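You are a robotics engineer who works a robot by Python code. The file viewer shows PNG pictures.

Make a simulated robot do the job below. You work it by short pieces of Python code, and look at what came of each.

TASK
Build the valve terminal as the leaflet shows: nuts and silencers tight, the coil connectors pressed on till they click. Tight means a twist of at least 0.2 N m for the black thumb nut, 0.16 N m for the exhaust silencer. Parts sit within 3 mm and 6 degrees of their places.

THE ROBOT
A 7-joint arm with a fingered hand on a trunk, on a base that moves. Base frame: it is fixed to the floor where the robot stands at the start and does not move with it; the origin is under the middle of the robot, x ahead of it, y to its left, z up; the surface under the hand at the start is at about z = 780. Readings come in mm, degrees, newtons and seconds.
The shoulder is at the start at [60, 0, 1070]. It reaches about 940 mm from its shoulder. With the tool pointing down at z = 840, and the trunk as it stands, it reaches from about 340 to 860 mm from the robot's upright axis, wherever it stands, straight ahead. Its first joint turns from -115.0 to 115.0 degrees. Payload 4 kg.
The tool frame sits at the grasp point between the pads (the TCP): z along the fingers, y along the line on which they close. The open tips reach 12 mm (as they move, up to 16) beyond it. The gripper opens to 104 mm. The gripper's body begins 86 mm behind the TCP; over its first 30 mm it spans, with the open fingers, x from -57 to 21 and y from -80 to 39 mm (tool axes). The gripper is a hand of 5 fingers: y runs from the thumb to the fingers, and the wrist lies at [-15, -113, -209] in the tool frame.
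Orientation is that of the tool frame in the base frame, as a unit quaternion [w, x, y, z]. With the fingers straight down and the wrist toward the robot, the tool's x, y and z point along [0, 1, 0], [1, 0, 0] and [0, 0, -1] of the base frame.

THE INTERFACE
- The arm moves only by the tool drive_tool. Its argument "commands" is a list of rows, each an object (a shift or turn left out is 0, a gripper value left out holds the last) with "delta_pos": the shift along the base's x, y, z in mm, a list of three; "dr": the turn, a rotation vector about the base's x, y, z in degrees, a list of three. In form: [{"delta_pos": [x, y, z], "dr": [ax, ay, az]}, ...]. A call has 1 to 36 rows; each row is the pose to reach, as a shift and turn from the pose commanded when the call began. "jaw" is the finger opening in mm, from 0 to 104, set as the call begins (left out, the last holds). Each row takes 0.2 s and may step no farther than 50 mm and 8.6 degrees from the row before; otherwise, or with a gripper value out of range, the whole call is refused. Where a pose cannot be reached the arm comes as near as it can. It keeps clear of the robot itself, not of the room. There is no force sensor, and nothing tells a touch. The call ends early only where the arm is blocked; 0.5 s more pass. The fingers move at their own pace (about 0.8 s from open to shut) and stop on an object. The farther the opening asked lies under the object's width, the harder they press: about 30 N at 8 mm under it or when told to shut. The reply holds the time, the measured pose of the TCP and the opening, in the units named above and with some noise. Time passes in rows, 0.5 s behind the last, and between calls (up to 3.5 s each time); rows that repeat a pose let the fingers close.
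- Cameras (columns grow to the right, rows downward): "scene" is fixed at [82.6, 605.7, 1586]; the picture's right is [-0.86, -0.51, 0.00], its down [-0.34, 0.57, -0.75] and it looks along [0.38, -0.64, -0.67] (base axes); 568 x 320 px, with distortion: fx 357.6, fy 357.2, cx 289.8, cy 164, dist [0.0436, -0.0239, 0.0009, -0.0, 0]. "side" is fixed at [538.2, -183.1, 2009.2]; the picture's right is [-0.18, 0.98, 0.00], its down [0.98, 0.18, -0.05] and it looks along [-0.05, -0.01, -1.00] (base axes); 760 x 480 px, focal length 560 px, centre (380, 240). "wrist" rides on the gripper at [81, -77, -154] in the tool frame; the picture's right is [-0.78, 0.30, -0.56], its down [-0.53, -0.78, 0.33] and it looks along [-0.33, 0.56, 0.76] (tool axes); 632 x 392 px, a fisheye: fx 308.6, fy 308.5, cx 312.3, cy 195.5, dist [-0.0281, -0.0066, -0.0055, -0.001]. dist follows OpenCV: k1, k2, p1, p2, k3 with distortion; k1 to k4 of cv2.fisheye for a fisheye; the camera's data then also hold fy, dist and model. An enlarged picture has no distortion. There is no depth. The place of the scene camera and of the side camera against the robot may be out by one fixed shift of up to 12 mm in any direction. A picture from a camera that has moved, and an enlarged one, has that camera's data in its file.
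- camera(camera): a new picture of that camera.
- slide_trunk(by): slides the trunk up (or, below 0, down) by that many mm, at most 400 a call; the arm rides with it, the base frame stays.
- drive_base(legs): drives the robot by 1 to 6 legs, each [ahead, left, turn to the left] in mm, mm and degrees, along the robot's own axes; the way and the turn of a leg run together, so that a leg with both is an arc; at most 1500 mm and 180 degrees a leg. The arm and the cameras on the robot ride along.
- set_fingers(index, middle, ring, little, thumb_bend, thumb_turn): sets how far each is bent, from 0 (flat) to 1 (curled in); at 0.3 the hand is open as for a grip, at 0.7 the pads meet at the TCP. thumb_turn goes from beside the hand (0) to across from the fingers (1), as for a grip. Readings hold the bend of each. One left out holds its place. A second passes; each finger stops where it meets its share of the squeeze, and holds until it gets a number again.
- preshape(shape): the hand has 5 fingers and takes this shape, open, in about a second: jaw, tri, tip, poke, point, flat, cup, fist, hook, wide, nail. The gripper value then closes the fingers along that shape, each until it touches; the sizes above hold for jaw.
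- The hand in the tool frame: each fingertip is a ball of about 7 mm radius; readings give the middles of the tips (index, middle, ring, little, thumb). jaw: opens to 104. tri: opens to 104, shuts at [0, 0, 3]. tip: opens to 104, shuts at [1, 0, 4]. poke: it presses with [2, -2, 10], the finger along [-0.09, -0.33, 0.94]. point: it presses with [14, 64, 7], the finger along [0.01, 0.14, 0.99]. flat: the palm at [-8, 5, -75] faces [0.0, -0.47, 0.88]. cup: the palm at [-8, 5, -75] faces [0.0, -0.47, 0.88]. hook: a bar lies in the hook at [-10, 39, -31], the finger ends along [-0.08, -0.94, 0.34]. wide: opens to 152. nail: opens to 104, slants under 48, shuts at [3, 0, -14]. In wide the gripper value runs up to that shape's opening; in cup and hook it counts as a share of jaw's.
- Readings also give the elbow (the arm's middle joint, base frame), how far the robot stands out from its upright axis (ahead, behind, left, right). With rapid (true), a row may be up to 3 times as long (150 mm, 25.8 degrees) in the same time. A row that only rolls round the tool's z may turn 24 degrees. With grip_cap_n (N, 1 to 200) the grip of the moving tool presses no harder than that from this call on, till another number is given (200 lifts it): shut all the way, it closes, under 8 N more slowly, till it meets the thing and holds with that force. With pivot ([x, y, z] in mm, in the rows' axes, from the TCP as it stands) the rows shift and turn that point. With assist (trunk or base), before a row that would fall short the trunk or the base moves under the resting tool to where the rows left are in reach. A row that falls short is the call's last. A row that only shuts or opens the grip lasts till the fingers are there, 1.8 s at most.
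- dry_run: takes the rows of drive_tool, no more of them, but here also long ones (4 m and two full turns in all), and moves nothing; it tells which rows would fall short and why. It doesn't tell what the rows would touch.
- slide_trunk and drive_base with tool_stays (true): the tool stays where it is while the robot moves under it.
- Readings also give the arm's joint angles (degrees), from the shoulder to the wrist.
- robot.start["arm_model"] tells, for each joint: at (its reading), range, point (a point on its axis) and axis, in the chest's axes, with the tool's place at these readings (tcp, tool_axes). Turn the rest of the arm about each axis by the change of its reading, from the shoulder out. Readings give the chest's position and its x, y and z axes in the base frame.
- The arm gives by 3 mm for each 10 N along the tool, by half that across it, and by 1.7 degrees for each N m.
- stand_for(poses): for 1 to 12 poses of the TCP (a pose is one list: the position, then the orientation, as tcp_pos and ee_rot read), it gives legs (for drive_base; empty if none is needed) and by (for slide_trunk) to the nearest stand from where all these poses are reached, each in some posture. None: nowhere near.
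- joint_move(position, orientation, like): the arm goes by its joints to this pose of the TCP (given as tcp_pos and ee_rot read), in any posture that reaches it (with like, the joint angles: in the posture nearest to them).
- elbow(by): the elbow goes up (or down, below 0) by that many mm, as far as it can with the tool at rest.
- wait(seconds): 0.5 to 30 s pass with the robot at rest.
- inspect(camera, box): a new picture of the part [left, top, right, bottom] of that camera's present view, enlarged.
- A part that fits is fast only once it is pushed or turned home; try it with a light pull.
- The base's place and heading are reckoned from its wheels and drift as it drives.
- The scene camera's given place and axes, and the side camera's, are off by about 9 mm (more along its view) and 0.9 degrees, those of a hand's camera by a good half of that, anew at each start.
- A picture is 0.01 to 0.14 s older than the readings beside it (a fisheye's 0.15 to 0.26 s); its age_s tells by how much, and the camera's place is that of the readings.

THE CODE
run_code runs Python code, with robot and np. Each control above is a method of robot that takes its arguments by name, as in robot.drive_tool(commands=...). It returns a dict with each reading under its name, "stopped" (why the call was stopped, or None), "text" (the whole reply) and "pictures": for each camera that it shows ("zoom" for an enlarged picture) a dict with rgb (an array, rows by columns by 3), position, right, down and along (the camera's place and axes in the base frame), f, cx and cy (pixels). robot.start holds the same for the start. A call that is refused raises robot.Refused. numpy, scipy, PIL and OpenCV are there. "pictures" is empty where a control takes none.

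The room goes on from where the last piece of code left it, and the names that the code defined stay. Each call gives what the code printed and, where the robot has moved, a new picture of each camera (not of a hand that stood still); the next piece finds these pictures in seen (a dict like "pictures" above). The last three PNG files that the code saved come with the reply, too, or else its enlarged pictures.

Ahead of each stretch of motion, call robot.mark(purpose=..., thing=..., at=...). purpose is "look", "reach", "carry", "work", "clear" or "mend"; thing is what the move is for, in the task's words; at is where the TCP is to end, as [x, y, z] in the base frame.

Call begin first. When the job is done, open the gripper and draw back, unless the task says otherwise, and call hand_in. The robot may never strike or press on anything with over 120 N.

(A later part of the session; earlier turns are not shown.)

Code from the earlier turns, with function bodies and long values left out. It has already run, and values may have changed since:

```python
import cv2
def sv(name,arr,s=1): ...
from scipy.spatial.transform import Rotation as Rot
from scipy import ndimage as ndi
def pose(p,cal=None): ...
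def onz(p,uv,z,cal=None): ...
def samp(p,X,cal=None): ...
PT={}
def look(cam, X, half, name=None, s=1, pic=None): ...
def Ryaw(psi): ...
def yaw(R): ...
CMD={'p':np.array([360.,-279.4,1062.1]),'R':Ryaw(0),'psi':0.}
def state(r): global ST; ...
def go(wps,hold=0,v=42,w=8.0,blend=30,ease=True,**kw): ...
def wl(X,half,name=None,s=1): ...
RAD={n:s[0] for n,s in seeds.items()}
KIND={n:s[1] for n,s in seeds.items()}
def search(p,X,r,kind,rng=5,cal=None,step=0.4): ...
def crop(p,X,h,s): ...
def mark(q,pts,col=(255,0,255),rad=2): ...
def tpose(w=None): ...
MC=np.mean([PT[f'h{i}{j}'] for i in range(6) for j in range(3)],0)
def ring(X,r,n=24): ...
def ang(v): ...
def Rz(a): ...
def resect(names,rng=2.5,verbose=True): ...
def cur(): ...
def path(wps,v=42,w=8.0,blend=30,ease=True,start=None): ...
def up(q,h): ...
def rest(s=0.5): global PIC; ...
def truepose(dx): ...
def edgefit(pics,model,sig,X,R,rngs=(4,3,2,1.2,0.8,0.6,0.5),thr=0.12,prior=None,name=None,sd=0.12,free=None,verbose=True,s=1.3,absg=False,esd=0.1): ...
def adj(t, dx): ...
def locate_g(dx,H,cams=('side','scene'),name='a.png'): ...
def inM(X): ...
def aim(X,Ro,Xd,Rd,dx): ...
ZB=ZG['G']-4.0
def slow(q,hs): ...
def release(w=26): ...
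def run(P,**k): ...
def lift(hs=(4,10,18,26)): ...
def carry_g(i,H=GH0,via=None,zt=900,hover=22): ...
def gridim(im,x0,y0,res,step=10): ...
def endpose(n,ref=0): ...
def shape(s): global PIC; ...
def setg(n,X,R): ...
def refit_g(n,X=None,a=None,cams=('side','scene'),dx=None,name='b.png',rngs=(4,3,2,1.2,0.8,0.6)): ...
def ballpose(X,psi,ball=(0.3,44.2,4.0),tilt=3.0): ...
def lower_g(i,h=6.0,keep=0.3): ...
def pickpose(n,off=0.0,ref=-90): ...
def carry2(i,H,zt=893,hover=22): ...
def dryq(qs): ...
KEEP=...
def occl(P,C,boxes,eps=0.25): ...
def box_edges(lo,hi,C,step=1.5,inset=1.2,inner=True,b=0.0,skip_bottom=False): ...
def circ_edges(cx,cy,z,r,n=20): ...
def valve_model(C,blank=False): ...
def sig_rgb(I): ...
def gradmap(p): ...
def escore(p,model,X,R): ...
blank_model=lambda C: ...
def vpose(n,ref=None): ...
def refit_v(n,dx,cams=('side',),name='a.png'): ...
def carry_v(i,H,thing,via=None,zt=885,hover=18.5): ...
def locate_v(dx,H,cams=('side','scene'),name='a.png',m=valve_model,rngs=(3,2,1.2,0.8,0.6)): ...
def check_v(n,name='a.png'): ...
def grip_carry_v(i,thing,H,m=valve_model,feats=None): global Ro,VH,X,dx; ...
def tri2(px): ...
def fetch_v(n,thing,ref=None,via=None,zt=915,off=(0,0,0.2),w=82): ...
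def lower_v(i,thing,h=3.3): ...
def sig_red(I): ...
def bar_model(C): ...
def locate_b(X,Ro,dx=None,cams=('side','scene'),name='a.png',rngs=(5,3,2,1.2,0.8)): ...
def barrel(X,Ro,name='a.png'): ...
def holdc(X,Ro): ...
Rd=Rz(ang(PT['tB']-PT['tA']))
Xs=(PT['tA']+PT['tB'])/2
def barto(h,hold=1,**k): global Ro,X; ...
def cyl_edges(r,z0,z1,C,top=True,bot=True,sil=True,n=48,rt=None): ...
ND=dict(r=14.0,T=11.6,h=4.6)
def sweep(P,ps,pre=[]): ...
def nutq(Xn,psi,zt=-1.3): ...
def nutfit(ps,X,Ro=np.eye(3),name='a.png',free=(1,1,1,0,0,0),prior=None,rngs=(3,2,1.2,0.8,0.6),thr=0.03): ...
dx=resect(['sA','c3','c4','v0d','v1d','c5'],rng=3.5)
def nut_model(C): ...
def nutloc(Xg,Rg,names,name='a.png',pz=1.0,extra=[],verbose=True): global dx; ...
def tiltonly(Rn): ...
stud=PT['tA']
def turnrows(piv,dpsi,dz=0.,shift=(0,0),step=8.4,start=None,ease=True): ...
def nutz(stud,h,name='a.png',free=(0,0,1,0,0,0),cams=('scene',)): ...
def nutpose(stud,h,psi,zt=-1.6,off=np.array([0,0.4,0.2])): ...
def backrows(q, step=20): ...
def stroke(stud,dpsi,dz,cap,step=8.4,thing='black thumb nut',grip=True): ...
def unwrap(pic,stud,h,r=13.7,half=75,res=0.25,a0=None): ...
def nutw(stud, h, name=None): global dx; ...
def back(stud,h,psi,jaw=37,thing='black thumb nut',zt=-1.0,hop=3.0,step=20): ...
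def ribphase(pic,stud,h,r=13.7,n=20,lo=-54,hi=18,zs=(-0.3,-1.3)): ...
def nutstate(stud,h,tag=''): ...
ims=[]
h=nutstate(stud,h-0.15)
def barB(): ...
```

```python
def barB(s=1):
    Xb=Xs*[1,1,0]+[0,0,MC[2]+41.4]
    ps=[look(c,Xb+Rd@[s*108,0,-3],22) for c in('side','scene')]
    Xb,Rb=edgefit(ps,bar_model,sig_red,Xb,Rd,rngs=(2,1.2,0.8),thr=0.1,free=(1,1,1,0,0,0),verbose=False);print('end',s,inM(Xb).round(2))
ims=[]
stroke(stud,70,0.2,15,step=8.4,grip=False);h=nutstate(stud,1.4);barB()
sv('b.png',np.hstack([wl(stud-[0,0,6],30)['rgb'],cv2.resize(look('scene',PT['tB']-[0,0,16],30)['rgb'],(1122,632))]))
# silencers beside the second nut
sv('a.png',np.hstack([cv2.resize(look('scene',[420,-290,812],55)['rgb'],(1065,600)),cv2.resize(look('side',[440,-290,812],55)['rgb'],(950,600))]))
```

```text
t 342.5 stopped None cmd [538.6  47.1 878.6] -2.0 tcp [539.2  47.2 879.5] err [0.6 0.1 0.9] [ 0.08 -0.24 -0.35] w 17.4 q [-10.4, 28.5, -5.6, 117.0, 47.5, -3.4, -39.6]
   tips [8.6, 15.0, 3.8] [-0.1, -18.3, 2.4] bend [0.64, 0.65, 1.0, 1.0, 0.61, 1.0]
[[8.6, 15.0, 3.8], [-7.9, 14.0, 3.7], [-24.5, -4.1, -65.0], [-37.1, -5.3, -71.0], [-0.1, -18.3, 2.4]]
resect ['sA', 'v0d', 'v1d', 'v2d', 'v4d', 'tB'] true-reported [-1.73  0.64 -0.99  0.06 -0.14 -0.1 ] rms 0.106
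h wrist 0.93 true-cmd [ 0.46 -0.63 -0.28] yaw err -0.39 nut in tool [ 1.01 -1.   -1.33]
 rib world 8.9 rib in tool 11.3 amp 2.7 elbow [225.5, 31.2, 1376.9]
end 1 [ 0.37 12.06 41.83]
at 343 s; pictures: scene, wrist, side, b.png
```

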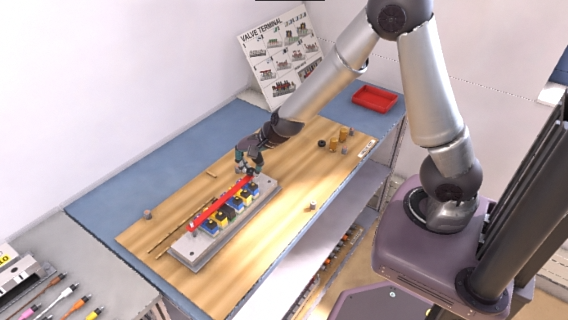

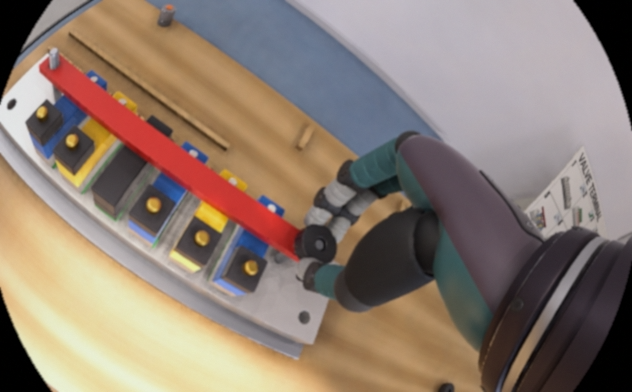

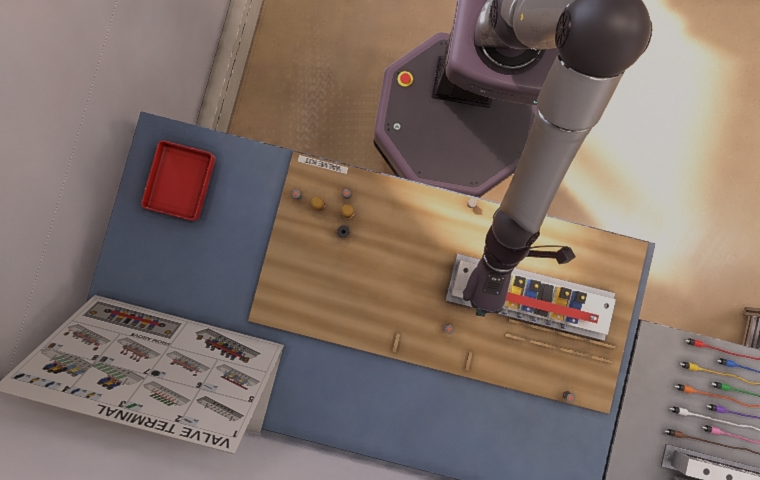

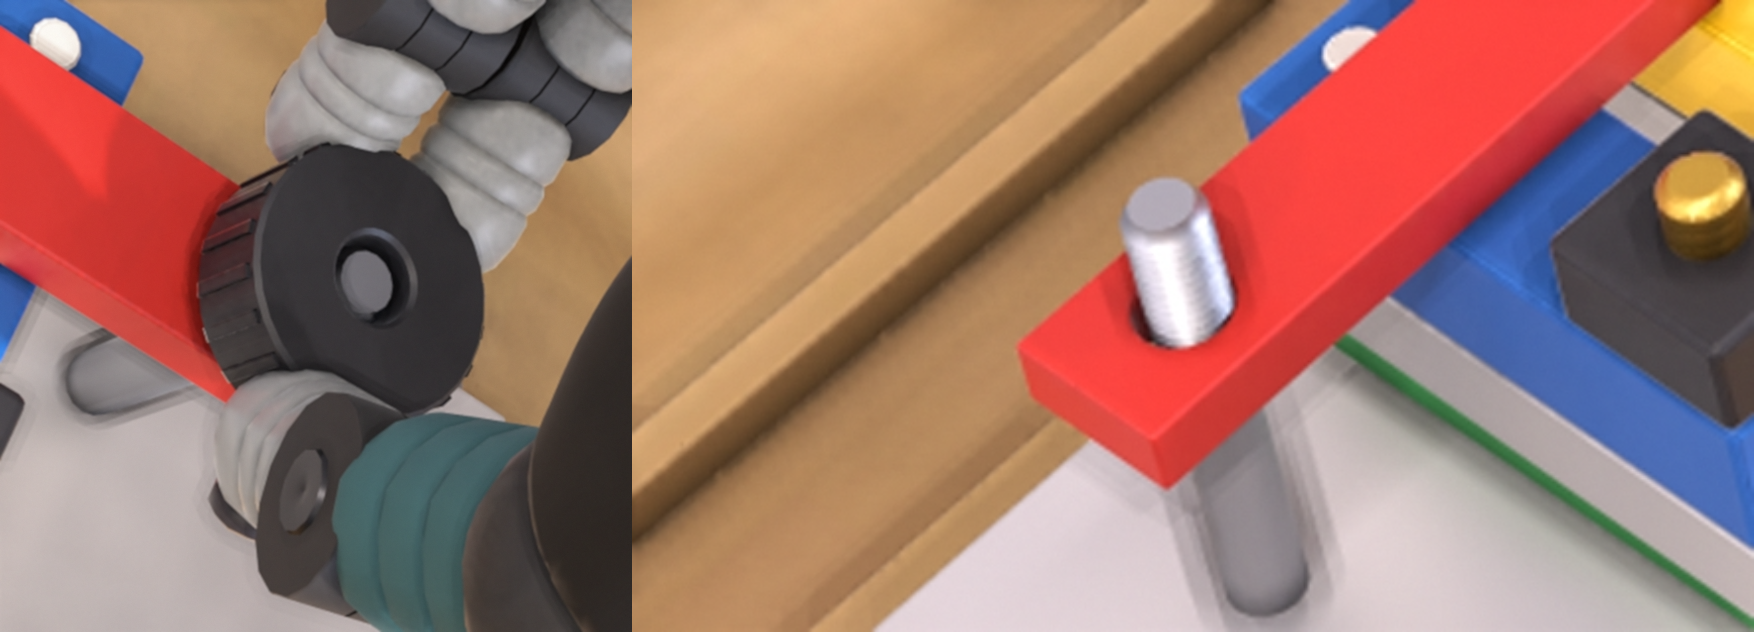

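```python
a=cv2.resize(look('scene',[420,-290,812],50)['rgb'],(1242,700));sv('s1.png',a)
sv('s2.png',cv2.resize(look('side',[430,-290,812],50)['rgb'],(1108,700)))
sv('s3.png',np.hstack([KEEP['sil1']['rgb'],KEEP['sil2']['rgb']]))
```

```text
at 343 s; pictures: s1.png, s2.png, s3.png
```

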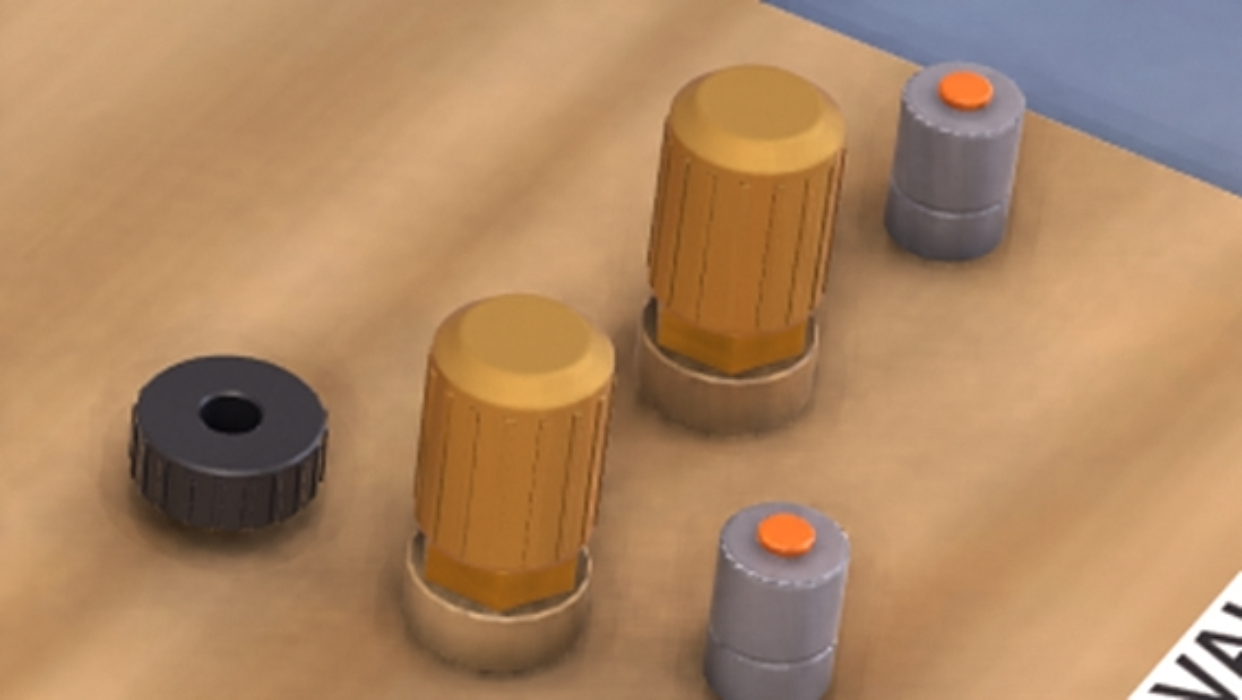

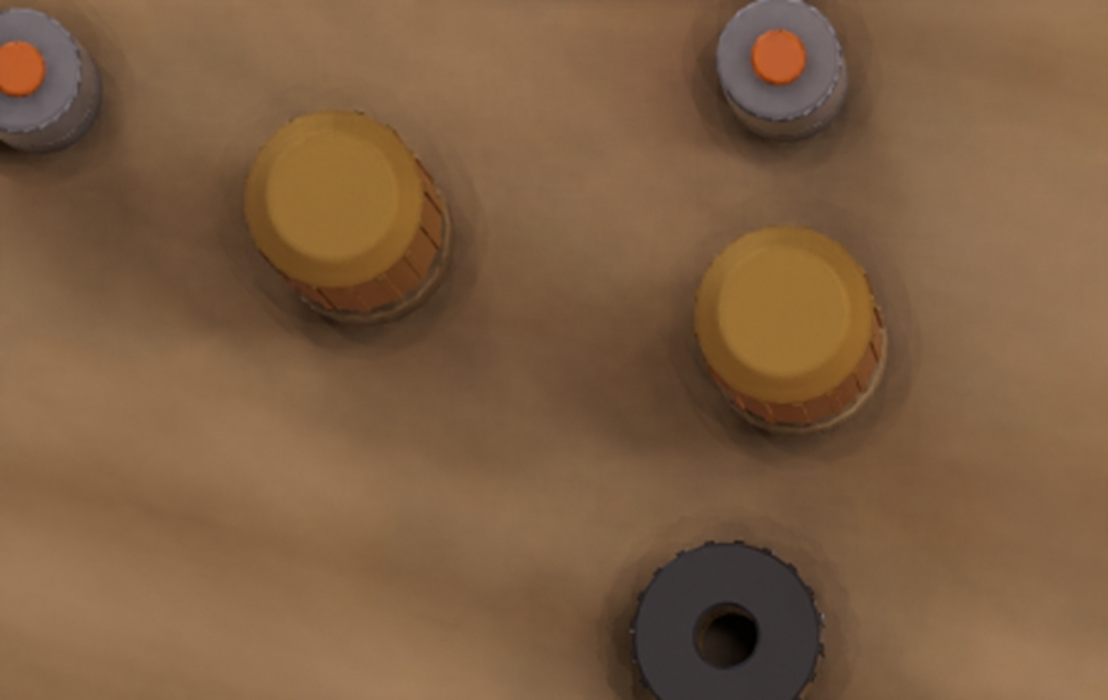

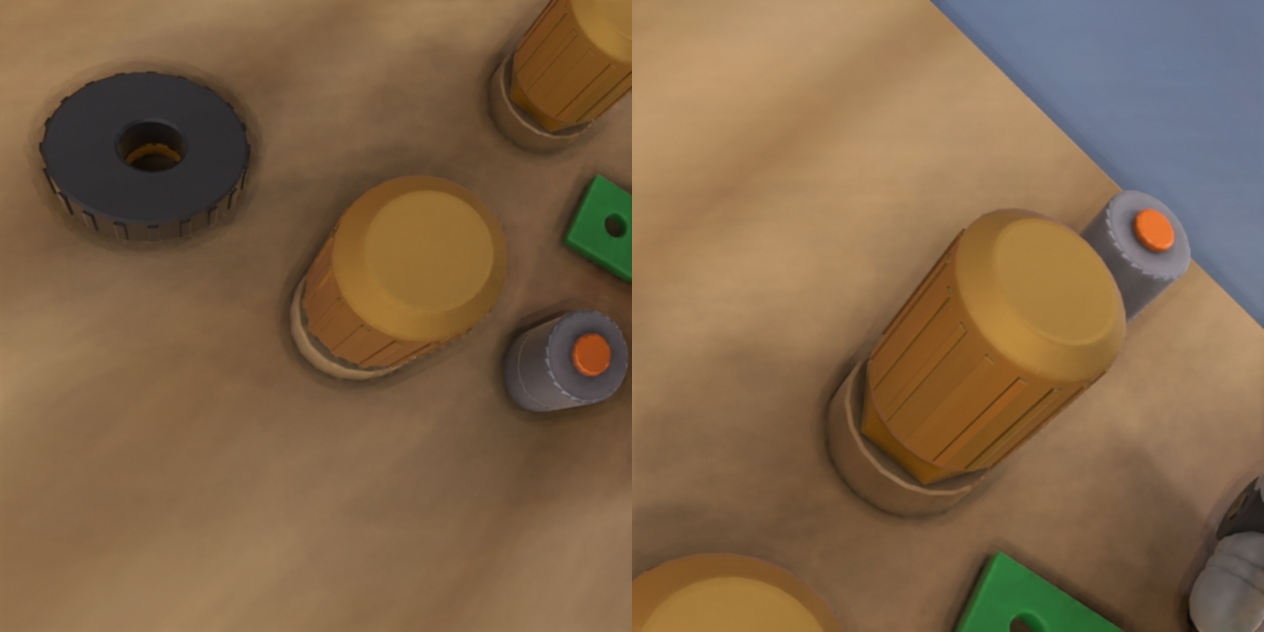

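```python
SD=dict(r=12.5,rt=9.0,ch=3.5,L=37.0)
def sil_model(C):
    P,T,N=cyl_edges(SD['r'],-SD['L'],-SD['ch'],C,top=True,bot=False)
    a,b,c=circ_edges(0,0,0,SD['rt'],28)
    # drop rim points hidden behind the top
    keep=[]
    for i,v in enumerate(P):
        w_=v+(C-v)*(0-v[2])/(C[2]-v[2]);keep.append(np.hypot(*w_[:2])>SD['rt']+0.3)
    P=[v for v,k in zip(P,keep) if k];T=[v for v,k in zip(T,keep) if k];N=[v for v,k in zip(N,keep) if k]
    return np.array(P+a),np.array(T+b),np.array(N+c)
for n,g in(('sil1',(422,-257)),('sil2',(418,-322))):
    t=KEEP[n];ps=[look('scene',[*g,825],30),look('side',[*g,825],26),t]
    uv={'sil1':(433,250),'sil2':(1060-632,280)}[n]
    Xg=onz(t,uv,841)
    best=None
    for z in np.arange(832,850,1.):
        Xz=onz(t,uv,z);sc=sum(search(p_,Xz,SD['rt'],'dot',rng=0.4)[1] for p_ in ps[:2])
        if best is None or sc>best[0]: best=(sc,Xz)
    print(best)
    Xn,_=edgefit(ps,sil_model,sig_rgb,best[1],np.eye(3),rngs=(2,1.2,0.8,0.6),thr=0.02,free=(1,1,1,0,0,0),name=n+'.png',esd=0.5);print(Xn,Xn[2]-ZB);PT[n]=Xn
```

```text
(np.float32(50.61226), array([ 421.44390606, -257.58788256,  836.        ]))
fit [('scene', 110, 111, 0.16), ('side', 120, 120, 0.095), ('wrist', 118, 120, 0.154)] e [-0.05 -0.08  0.02] sd [0.03 0.04 0.1 ]
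[ 421.64510925 -257.11923058  836.82773746] 50.69406045446408
(np.float32(46.70735), array([ 416.18357308, -322.12223868,  837.        ]))
fit [('scene', 109, 109, 0.174), ('side', 120, 120, 0.128), ('wrist', 108, 111, 0.173)] e [-0.02  0.07 -0.  ] sd [0.03 0.06 0.09]
[ 416.29186309 -321.69381112  837.0796342 ] 50.945957194627454
at 343 s; pictures: sil1.png, sil2.png
```

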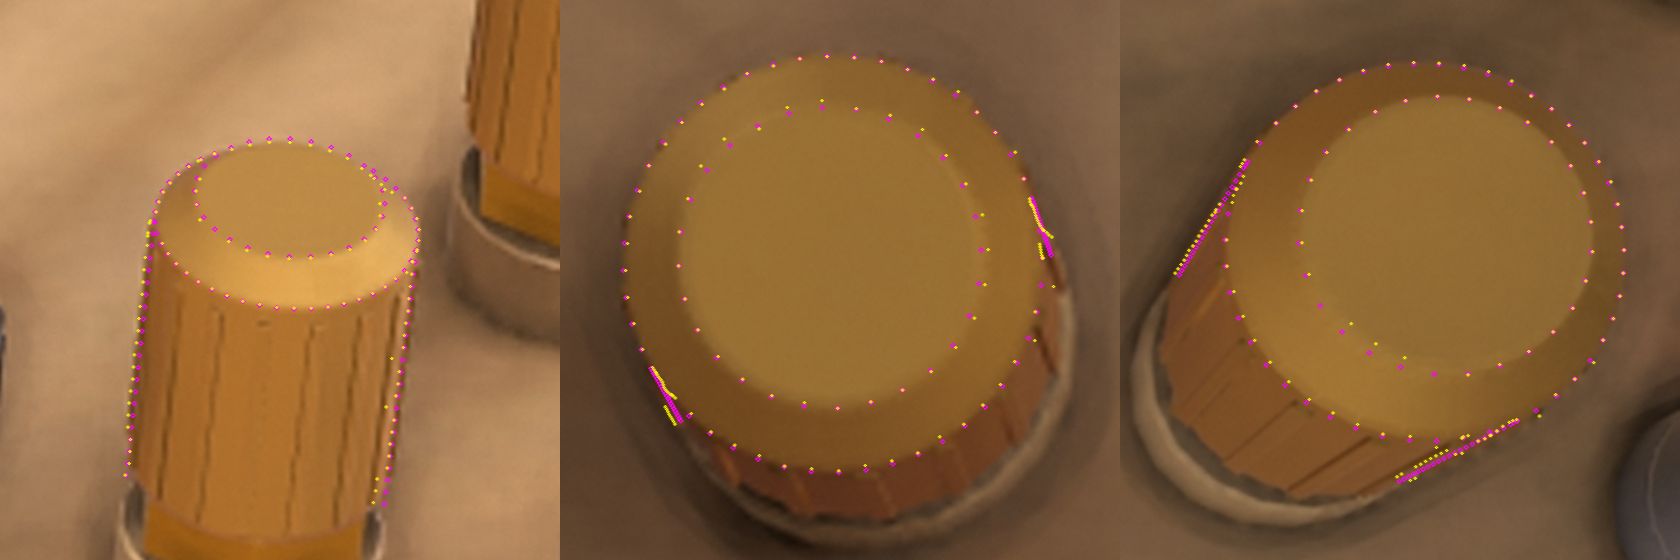

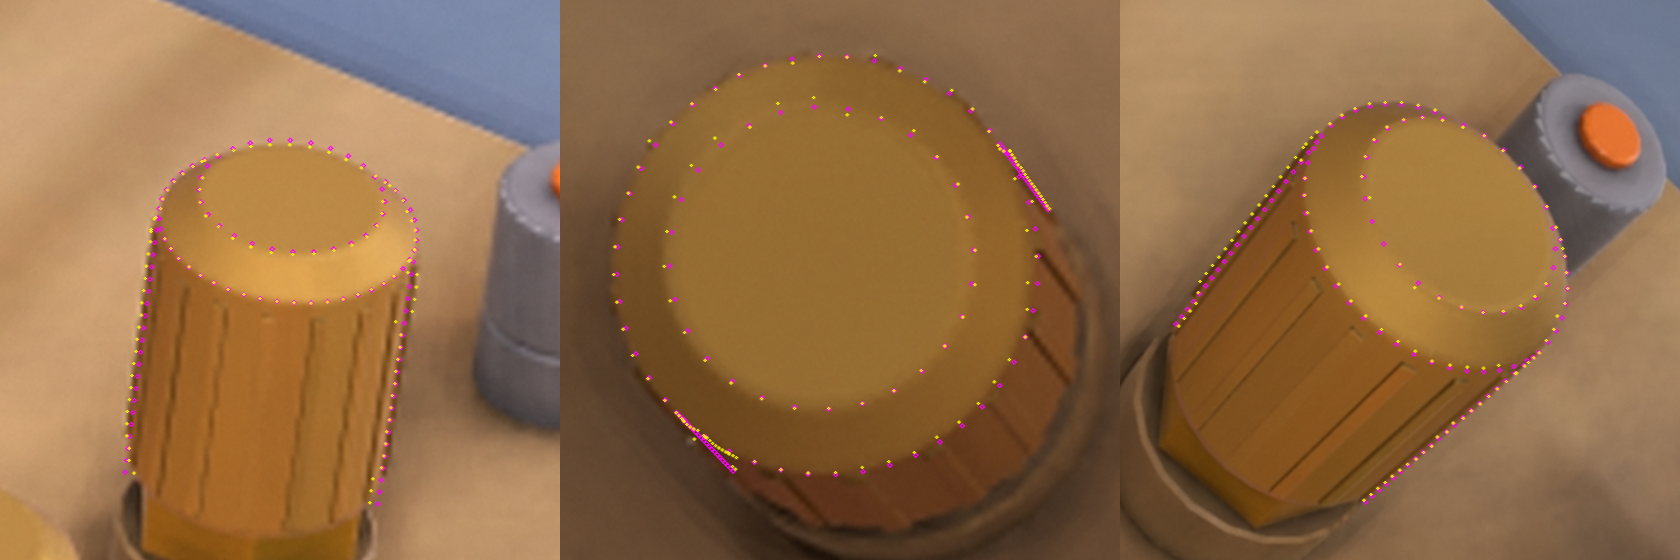

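```python
for n in('sil1','sil2'): RAD[n]=9.0;KIND[n]=KIND['c1']
c=cur();OFF=np.array([0.0,0.2,-0.5]);q=nutq(PT['n1'],95,zt=-1.2);print(q)
robot.mark(purpose='reach',thing='black thumb nut',at=[float(v) for v in q[:3]])
P=slow(c,(0,6,18));e=up(c,18);m=e*0.85+q*0.15;m[2]=e[2]+25
P+=path([m,up(q,75),up(q,30),q],start=e,blend=40)
run(P+[P[-1]],jaw=42)
dx=resect(['n1','c1','c2','sil1','sil2','c3'],rng=3.5);p,R=truepose(dx);print(p-CMD['p'],(PT['n1']-p)@R)
wl(PT['n1'],50,'b.png')
```

```text
[ 465.56811534 -258.4861258   801.0332458    95.            0.            0.        ]
t 348.7 stopped None cmd [ 465.6 -258.5  801. ] 95.0 tcp [ 465.3 -257.   801. ] err [-0.3  1.5 -0. ] [0.   0.   0.16] w 43.5 q [54.1, 62.6, 23.5, 71.5, 5.7, 74.7, -135.8]
   tips [8.9, 28.5, 3.8] [-0.1, -28.9, 2.1] bend [0.53, 0.54, 0.95, 0.96, 0.52, 1.0]
resect ['n1', 'c1', 'c2', 'sil1', 'sil2'] true-reported [-2.3  -3.93  0.25 -0.19  0.14 -0.11] rms 0.088
[-0.78935248  0.44423284 -1.41086159] [-0.75769534 -1.31581038 -2.11120928]
at 349 s; pictures: scene, wrist, side, b.png
```

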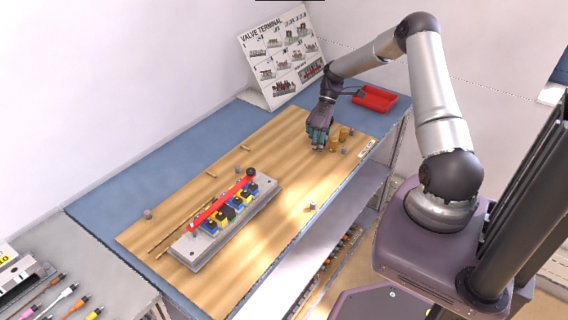

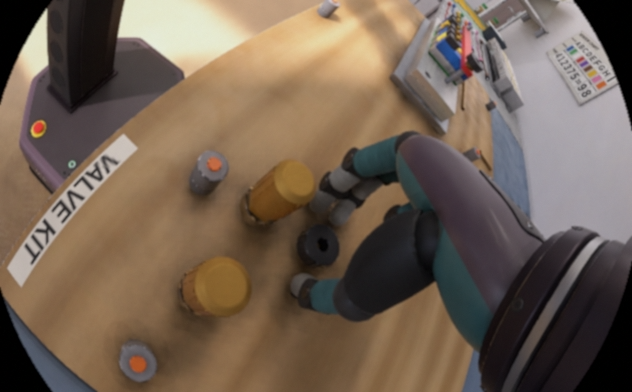

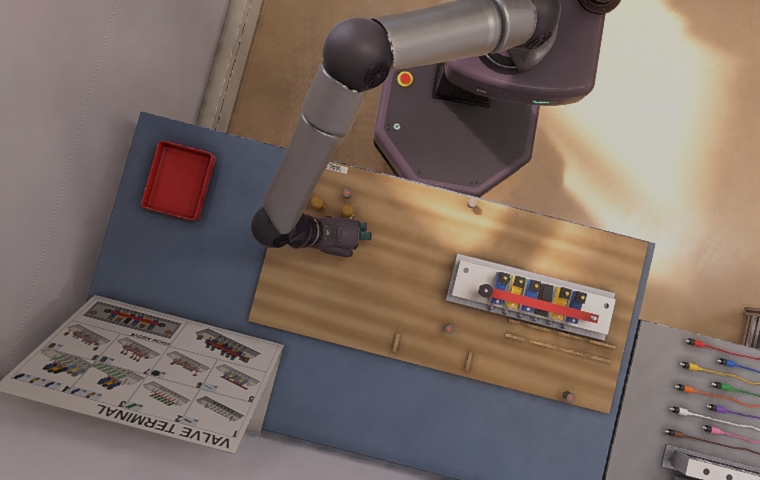

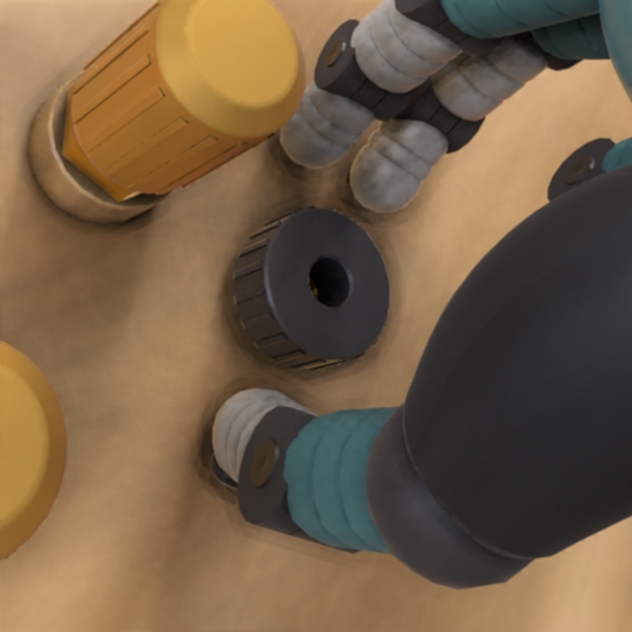

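```python
print([j['range'] for j in robot.start['arm_model']['joints']] if 'joints' in robot.start['arm_model'] else robot.start['arm_model'])
c=cur();q=c.copy();q[:3]+=CMD['R']@[-0.9,-0.3,-0.4]
robot.mark(purpose='reach',thing='black thumb nut',at=[float(v) for v in q[:3]])
run(slow(q,(0,0)),jaw=0,grip_cap_n=12)
stud=PT['tB'];Hn=np.array([0,-0.7,-1.6])
Xd=stud+[0,0,20];R=Ryaw(136);q=np.array([*(Xd-R@Hn-[-0.9,0.4,0.]),136,0,0]);print(q)
P,e=lift((4,12,24,40))
m=e*0.9+q*0.1;m[2]=q[2]+25
W=[m,up(q,40),q];dryq([e]+W)
```

```text
{'at': [55.35, 4.86, -2.31, 109.8, 40.92, 51.31, -79.96], 'range': [[-112.0, 112.0], [-18.0, 155.0], [-147.0, 147.0], [2.0, 152.0], [-164.0, 164.0], [-115.0, 115.0], [-172.0, 172.0]], 'point': [[59.5, 0.1, -99.9], [59.4, 0.1, 0.1], [64.4, -7.2, 104.8], [76.1, -24.3, 348.9], [130.4, -110.4, 302.2], [245.9, -293.3, 203.0], [288.1, -293.3, 147.1]], 'axis': [[0.0005, -0.0001, -1.0], [0.8227, 0.5685, 0.0004], [0.0476, -0.0696, 0.9964], [0.8449, 0.535, -0.003], [0.4852, -0.7687, -0.4168], [0.786, 0.1745, 0.5931], [0.6024, -0.0001, -0.7982]], 'slides': [False, False, False, False, False, False, False], 'tcp': [359.5, -278.3, -6.1], 'tool_axes': [[-0.0001, 1.0, -0.0002], [1.0, 0.0001, 0.0007], [0.0007, -0.0002, -1.0]]}
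t 349.7 stopped None cmd [ 466.5 -258.7  801.4] 95.0 tcp [ 467.4 -258.2  802.6] err [0.9 0.5 1.2] [0.   0.   0.16] w 23.4 q [54.1, 62.7, 23.5, 71.2, 5.7, 74.9, -135.7]
   tips [8.3, 15.6, 4.2] [-0.4, -21.1, 3.3] bend [0.63, 0.63, 0.95, 0.96, 0.58, 1.0]
[555.74473434 271.05087173 897.12375974 136.           0.           0.        ]
every row is in reach
at 350 s; pictures: scene, wrist, side
```

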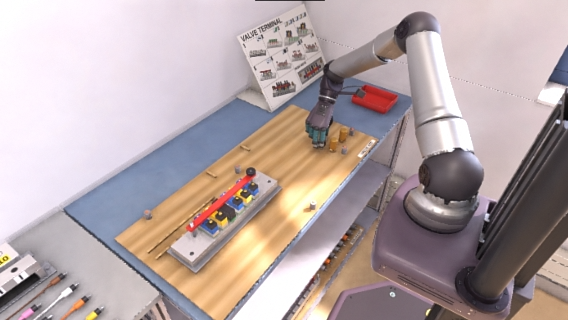

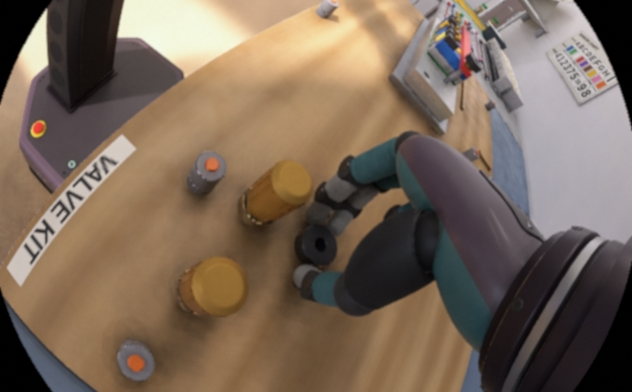

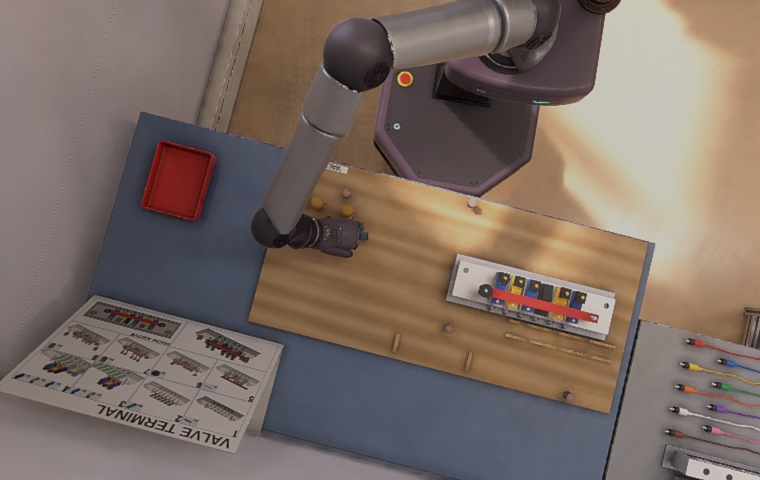

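```python
robot.mark(purpose='carry',thing='black thumb nut',at=[float(v) for v in q[:3]])
P+=path(W,start=e,blend=40);run(P+[P[-1]]);print(ST['fingertips'],ST['elbow'])
LM=['sA','sB','c3','c4','c5','v4d','v5d']
p,R=tpose()
Xn,Rn=nutloc(p+R@Hn,np.eye(3),LM,name='a.png');print(Xn-stud)
ps=look('scene',Xn-[0,0,8],18);q_=crop(ps,Xn-[0,0,10],150,2.4)
q_['rgb']=mark(q_,Xn+nut_model((pose(ps)[0]-Xn)@Rn)[0]@Rn.T,rad=1)
im=mark(q_,np.vstack([ring(stud,3),ring(stud-[0,0,15],4)]),(0,255,0),1)
sv('b.png',np.clip((im/255.)**0.6*255,0,255).astype(np.uint8))
```

```text
t 355.6 stopped None cmd [555.7 271.1 897.1] 136.0 tcp [556.5 270.4 899.7] err [ 0.8 -0.7  2.6] [-0.09  0.21  0.16] w 0.0 q [-3.0, 63.9, 37.3, 54.6, 1.3, 81.6, -110.5]
   tips [9.3, 1.8, 4.4] [1.0, -4.2, 2.3] bend [0.71, 0.71, 1.0, 1.0, 0.7, 1.0]
[[9.3, 1.8, 4.4], [-8.4, 1.8, 3.1], [-24.2, -4.1, -66.0], [-36.8, -5.4, -69.5], [1.0, -4.2, 2.3]] [374.3, 16.0, 1222.5]
resect ['sB', 'v4d', 'v5d'] true-reported [-0.71 -1.8  -1.64 -0.03  0.03  0.  ] rms 0.043
fit [('wrist', 54, 103, 0.229)] e [0.01] sd [0.12 0.56 0.75 1.03 1.39]
true-cmd [-0.36  0.66  0.04] nut in tool [-1.08  0.41 -3.76] tilt [-8.7 -4.7]
[ 0.49672109  1.82758254 22.19316979]
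at 356 s; pictures: scene, wrist, side, a.png, b.png
```

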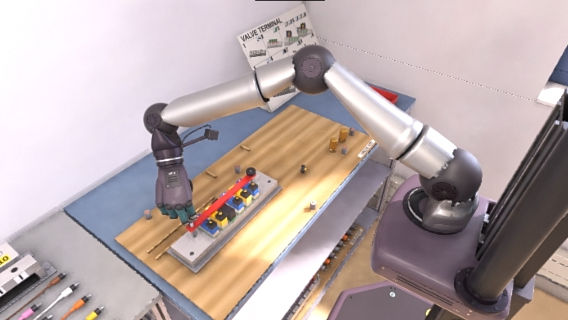

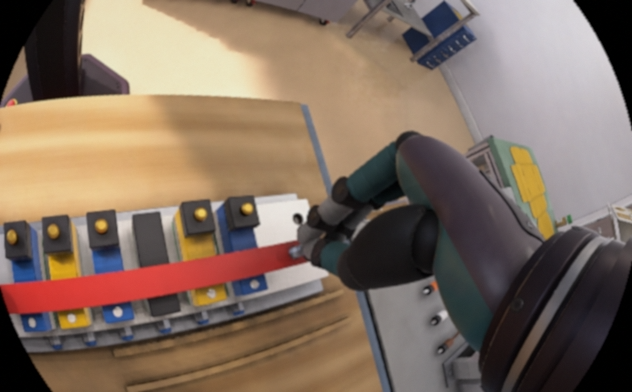

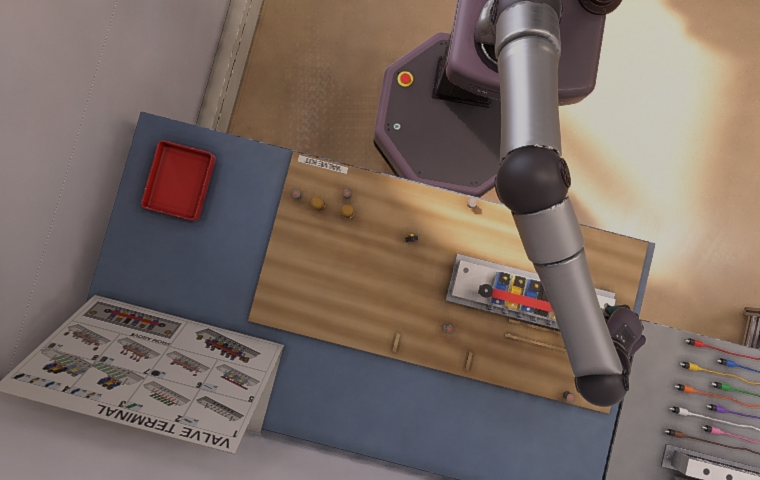

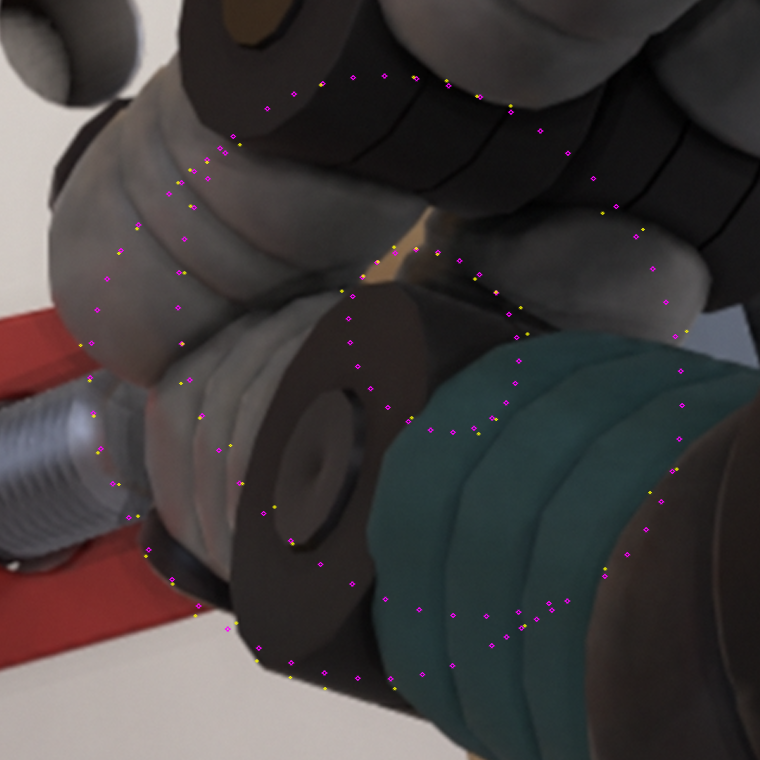

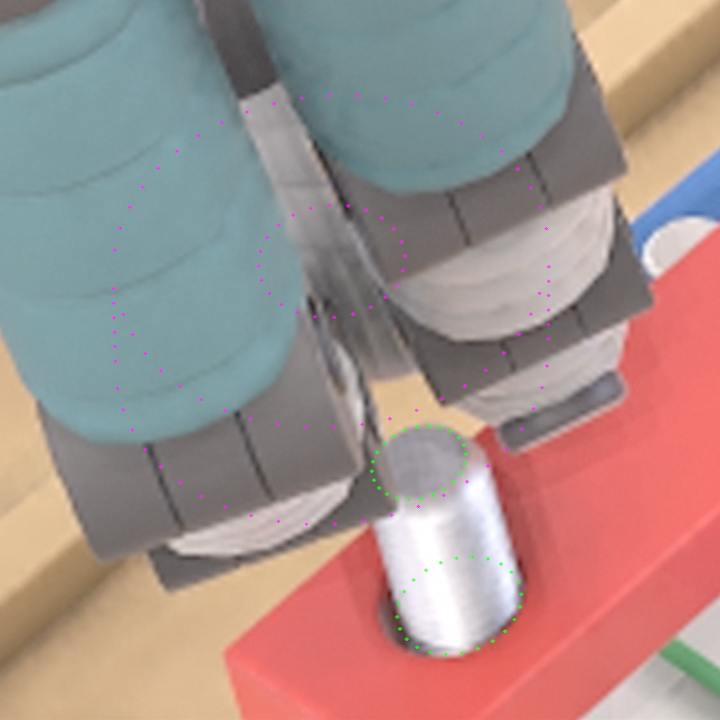

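```python
ps=dict(robot.start['pictures']['side'],cam='side');Xg=onz(ps,(411,238),798);print(Xg)
a=look('side',Xg,25);b=look('scene',Xg,25)
sv('a.png',np.hstack([cv2.resize(a['rgb'],(950,600)),cv2.resize(b['rgb'],(1065,600))]))
```

```text
[ 453.74533878 -114.11406751  798.        ]
at 356 s; pictures: none, as the robot has not moved
```

View a.png

```text
The path a.png is not an absolute path, it should start with `/`. Maybe you meant /a.png?
```

```python
import os;print(os.getcwd())
sv('nutdrop.png',np.hstack([cv2.resize(a['rgb'],(950,600)),cv2.resize(b['rgb'],(1065,600))]))
```

```text
/workdir/runs/start0
at 356 s; pictures: none, as the robot has not moved
```

View /workdir/runs/start0/nutdrop.png

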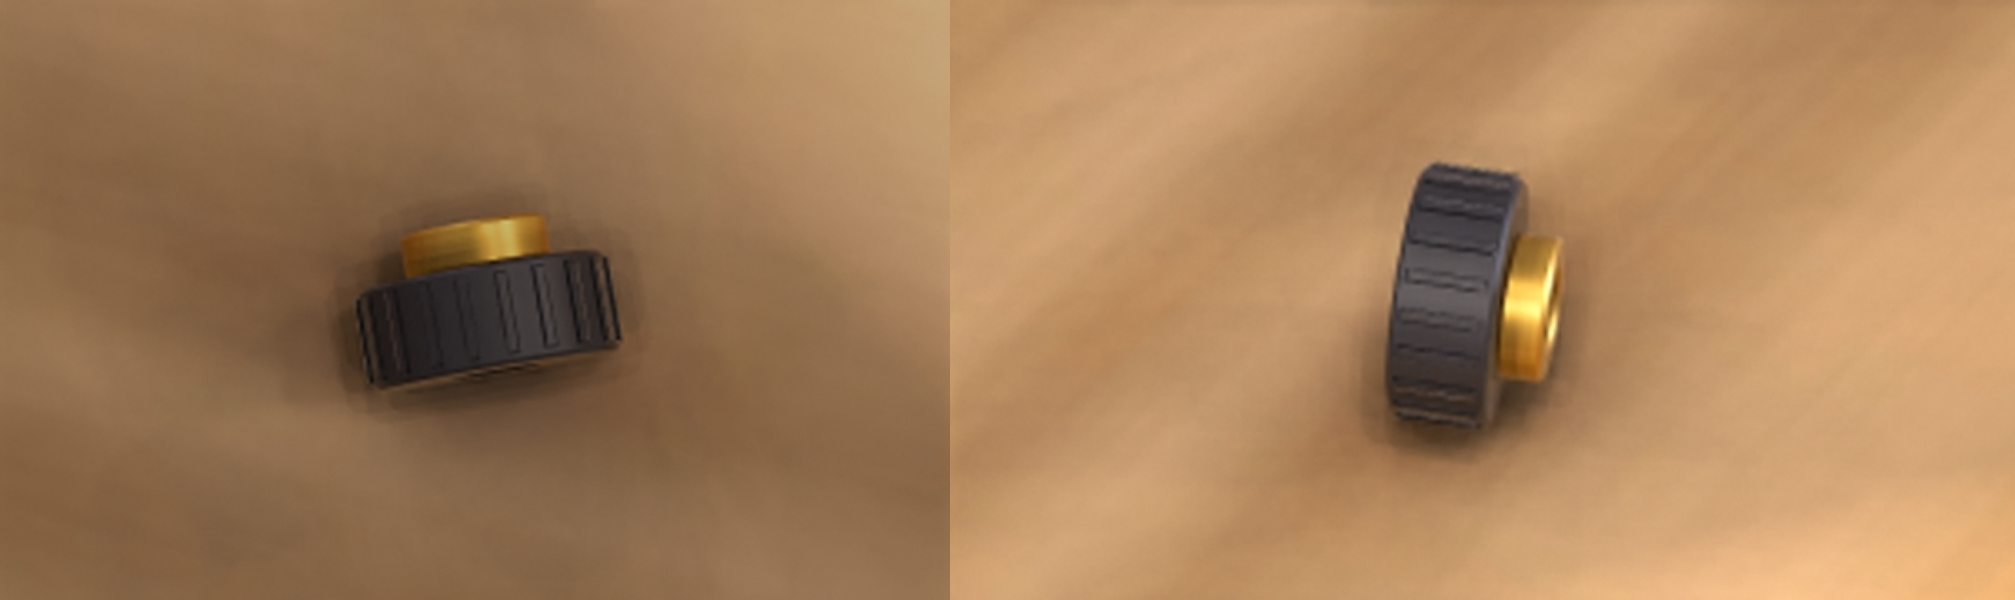

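```python
def rim_model(C):
    # nut seen from any side: disc and hub outlines
    P=[];T=[];N=[]
    for r,z0,z1 in((13.5,-9.8,0),(8.0,-15.2,-9.8)):
        ph=np.arctan2(C[1],C[0])
        for t in np.linspace(-1.3,1.3,14):
            e=np.array([np.cos(ph+t),np.sin(ph+t),0]);tg=np.array([-e[1],e[0],0])
            for z,s in(((z1,1),(z0,-1)) if r>10 else((z0,-1),)): P.append(r*e+[0,0,z]);T.append(tg);N.append(np.array([0,0,s*1.]))
        for s in(-1,1):
            e=np.array([np.cos(ph+s*np.pi/2),np.sin(ph+s*np.pi/2),0])
            for z in np.arange(z0+1,z1-0.9,1.2): P.append((r+0.2*(r>10))*e+[0,0,z]);T.append(np.array([0,0,1.]));N.append(e)
    return np.array(P),np.array(T),np.array(N)
Xc=onz(a,(490*a['rgb'].shape[1]/950,318*a['rgb'].shape[0]/600),ZB+13.5);print(Xc)
hd=20.;R0=Rz(hd)@Rot.from_euler('y',90,degrees=True).as_matrix()
Xr,Rr=edgefit([a,b],rim_model,sig_rgb,Xc+R0[:,2]*4.9,R0,rngs=(2.5,1.5,1,0.7),thr=0.03,free=(1,1,1,0,0,1),name='rim.png',esd=0.1)
print(Xr,Xr[2]-ZB,ang(Rr[:,2]))
```

```text
[ 455.49140209 -112.28874006  799.63367701]
fit [('side', 62, 62, 0.178), ('scene', 62, 62, 0.371)] e [0.05 0.08] sd [0.07 0.08 0.15 0.41]
[ 460.2042395  -110.70289069  798.97578221] 12.842105203244728 20.303797151284705
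at 356 s; pictures: rim.png
```

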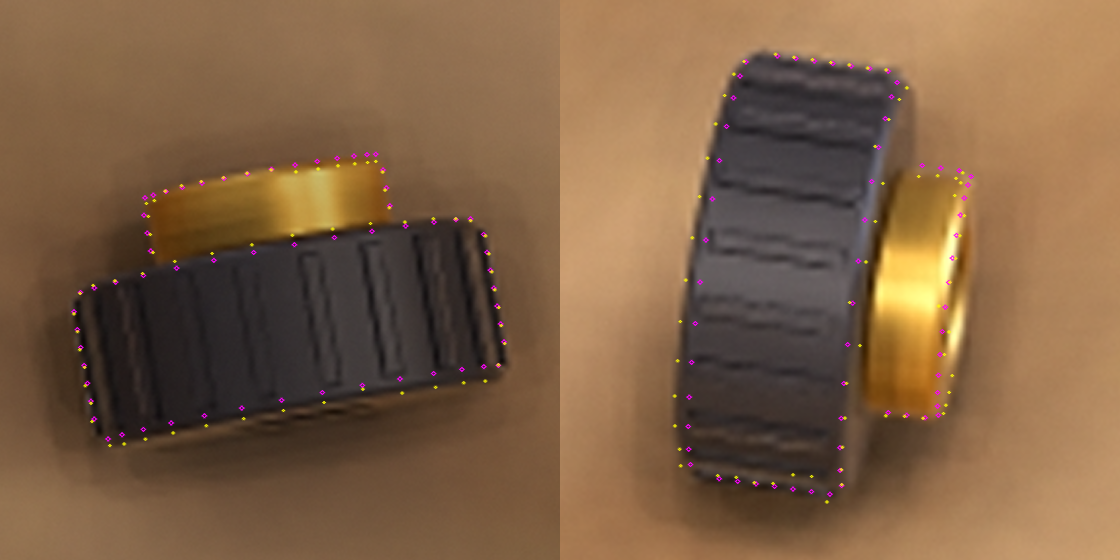

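```python
psi=ang(Rr[:,2]);d=-Rz(psi)[:,0]
def qs(s,z): P_=Xr+d*s;return np.array([P_[0],P_[1],z,psi,0,0])-np.array([0.3,0.1,-0.8,0,0,0])
q0=qs(18.0,814.3);q1=qs(41,814.3);c=cur()
robot.mark(purpose='mend',thing='black thumb nut (tip it back onto its hub)',at=[float(v) for v in q1[:3]])
m=c*0.85+q0*0.15;m[2]=c[2]+25;m2=c*0.2+q0*0.8;m2[2]=c[2]+15
P=path([m,m2,up(q0,45),q0],blend=35)+path([q1],start=q0,v=5,ease=False)
run(P+[P[-1]],jaw=48,grip_cap_n=20)
Xg=Xr+d*25.6;Xg[2]=801.5
sv('b.png',np.hstack([wl(Xg,45)['rgb'],cv2.resize(look('scene',Xg,40)['rgb'],(1122,632))]))
```

```text
t 361.7 stopped None cmd [ 421.5 -125.   815.1] 20.3 tcp [ 422.2 -123.9  816.4] err [0.7 1.1 1.3] [ 0.03 -0.16 -0.1 ] w 47.5 q [76.4, 48.2, 48.2, 126.1, 51.3, -0.7, -116.8]
   tips [8.7, 30.6, 3.8] [0.1, -31.6, 2.7] bend [0.51, 0.52, 0.95, 0.96, 0.52, 1.0]
at 362 s; pictures: scene, wrist, side, b.png
```

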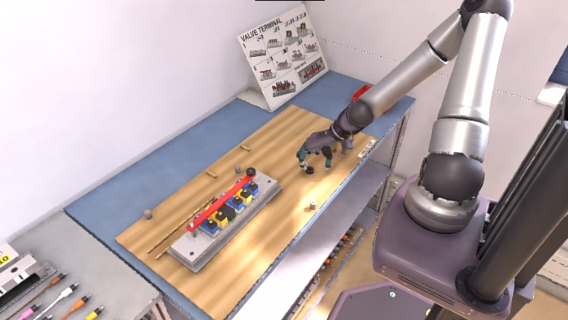

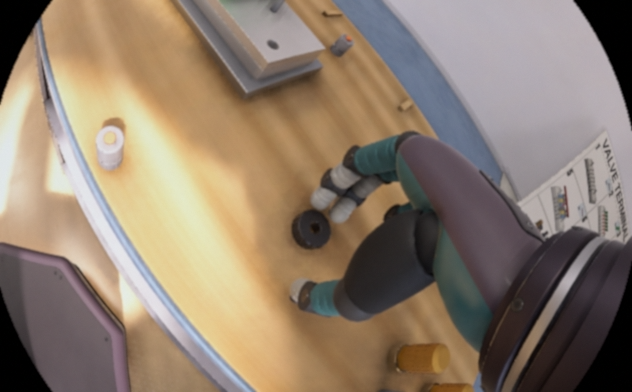

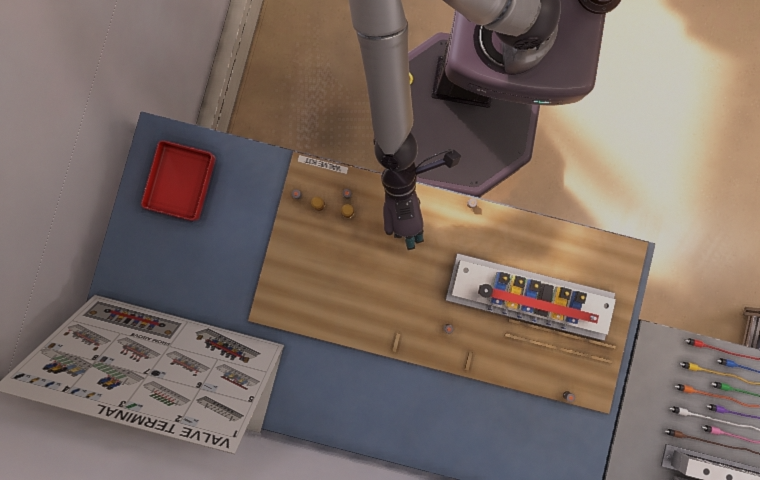

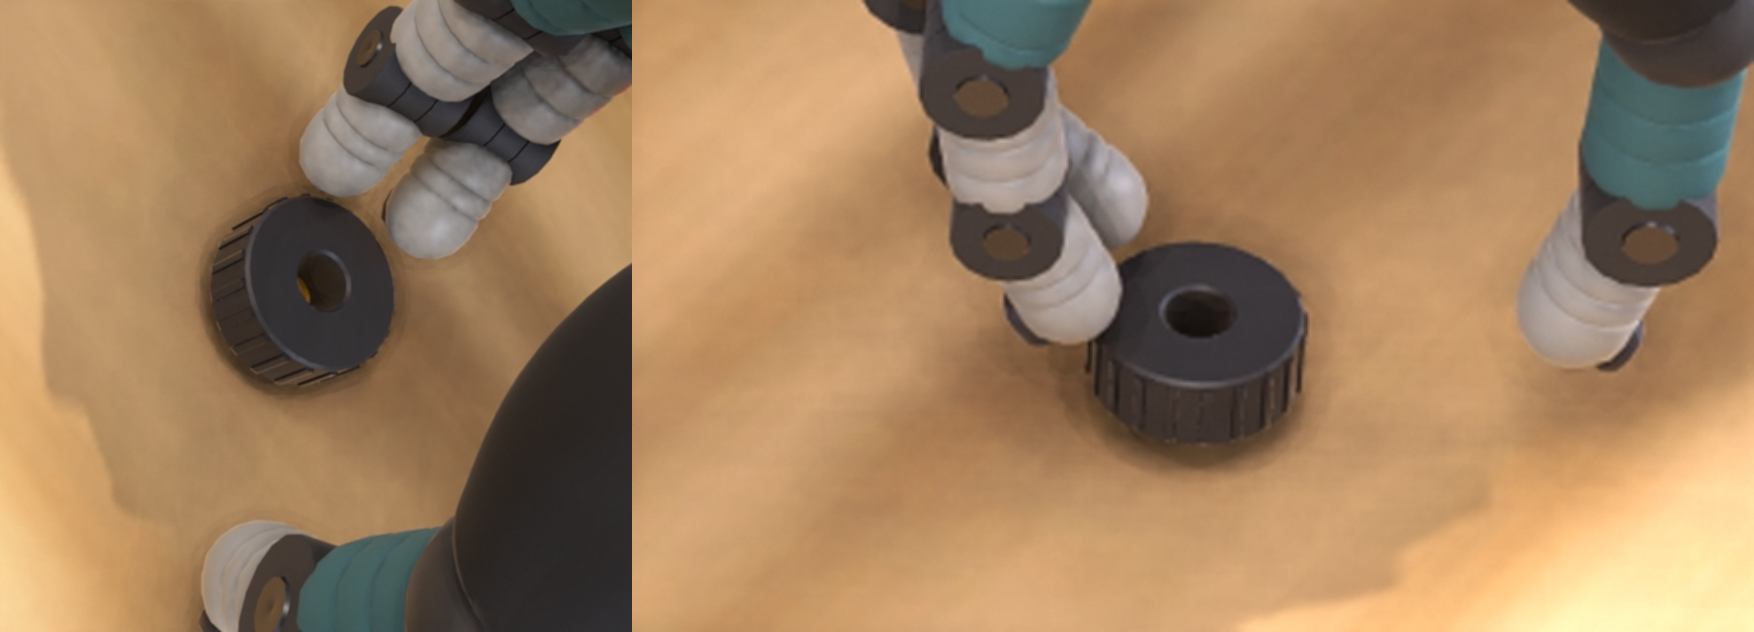

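```python
ND.update(T=10.2)
Xn,_=nutfit([look('scene',Xg-[0,0,5],18)],Xg*[1,1,0]+[0,0,801.6],free=(1,1,0,0,0,0),name=None);print(Xn)
PT['n1']=Xn.copy();PT['n1'][2]=801.73
dx=resect(['n1','sA','c3','c4','sil1','sil2'],rng=3.5);p,R=truepose(dx);print(p-CMD['p'])
OFF=p-CMD['p'];q=nutq(PT['n1'],psi,zt=-1.5);c=cur();print(q)
robot.mark(purpose='mend',thing='black thumb nut (pick it up again)',at=[float(v) for v in q[:3]])
m=q.copy();m[2]=c[2]
go([m,q],hold=1,v=9,blend=6,jaw=42)
dx=resect(['n1','sA','c3','c4','sil1','sil2'],rng=3.5);p,R=truepose(dx);print(p-CMD['p'],(PT['n1']-p)@R)
sv('b.png',np.hstack([wl(Xn,40)['rgb'],cv2.resize(look('scene',Xn,30)['rgb'],(1122,632))]))
```

```text
fit [('scene', 102, 103, 0.165)] e [0.06] sd [0.09 0.1 ]
[ 435.25518893 -119.93011394  801.6       ]
resect ['c3', 'sil1'] true-reported [-3.07 -2.01 -0.98 -0.01 -0.01  0.02] rms 0.002
[-0.11196578 -0.47045819  0.20767298]
[ 436.30502065 -119.11265794  800.02232702   20.30379715    0.            0.        ]
t 363.5 stopped None cmd [ 436.3 -119.1  800. ] 20.3 tcp [ 437.6 -119.2  801.6] err [ 1.3 -0.1  1.6] [ 0.03 -0.16 -0.1 ] w 40.8 q [74.2, 52.6, 48.5, 124.1, 50.1, -4.1, -116.3]
   tips [8.4, 29.1, 3.8] [0.0, -28.2, 2.9] bend [0.53, 0.54, 0.95, 0.96, 0.55, 1.0]
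resect ['n1', 'sA', 'c3', 'c4'] true-reported [-2.03 -0.31 -0.38  0.11  0.15  0.03] rms 0.12
[-0.15683155  0.33534972  0.78446671] [-0.76885185 -1.23590342 -0.92743178]
at 363 s; pictures: scene, wrist, side, b.png
```

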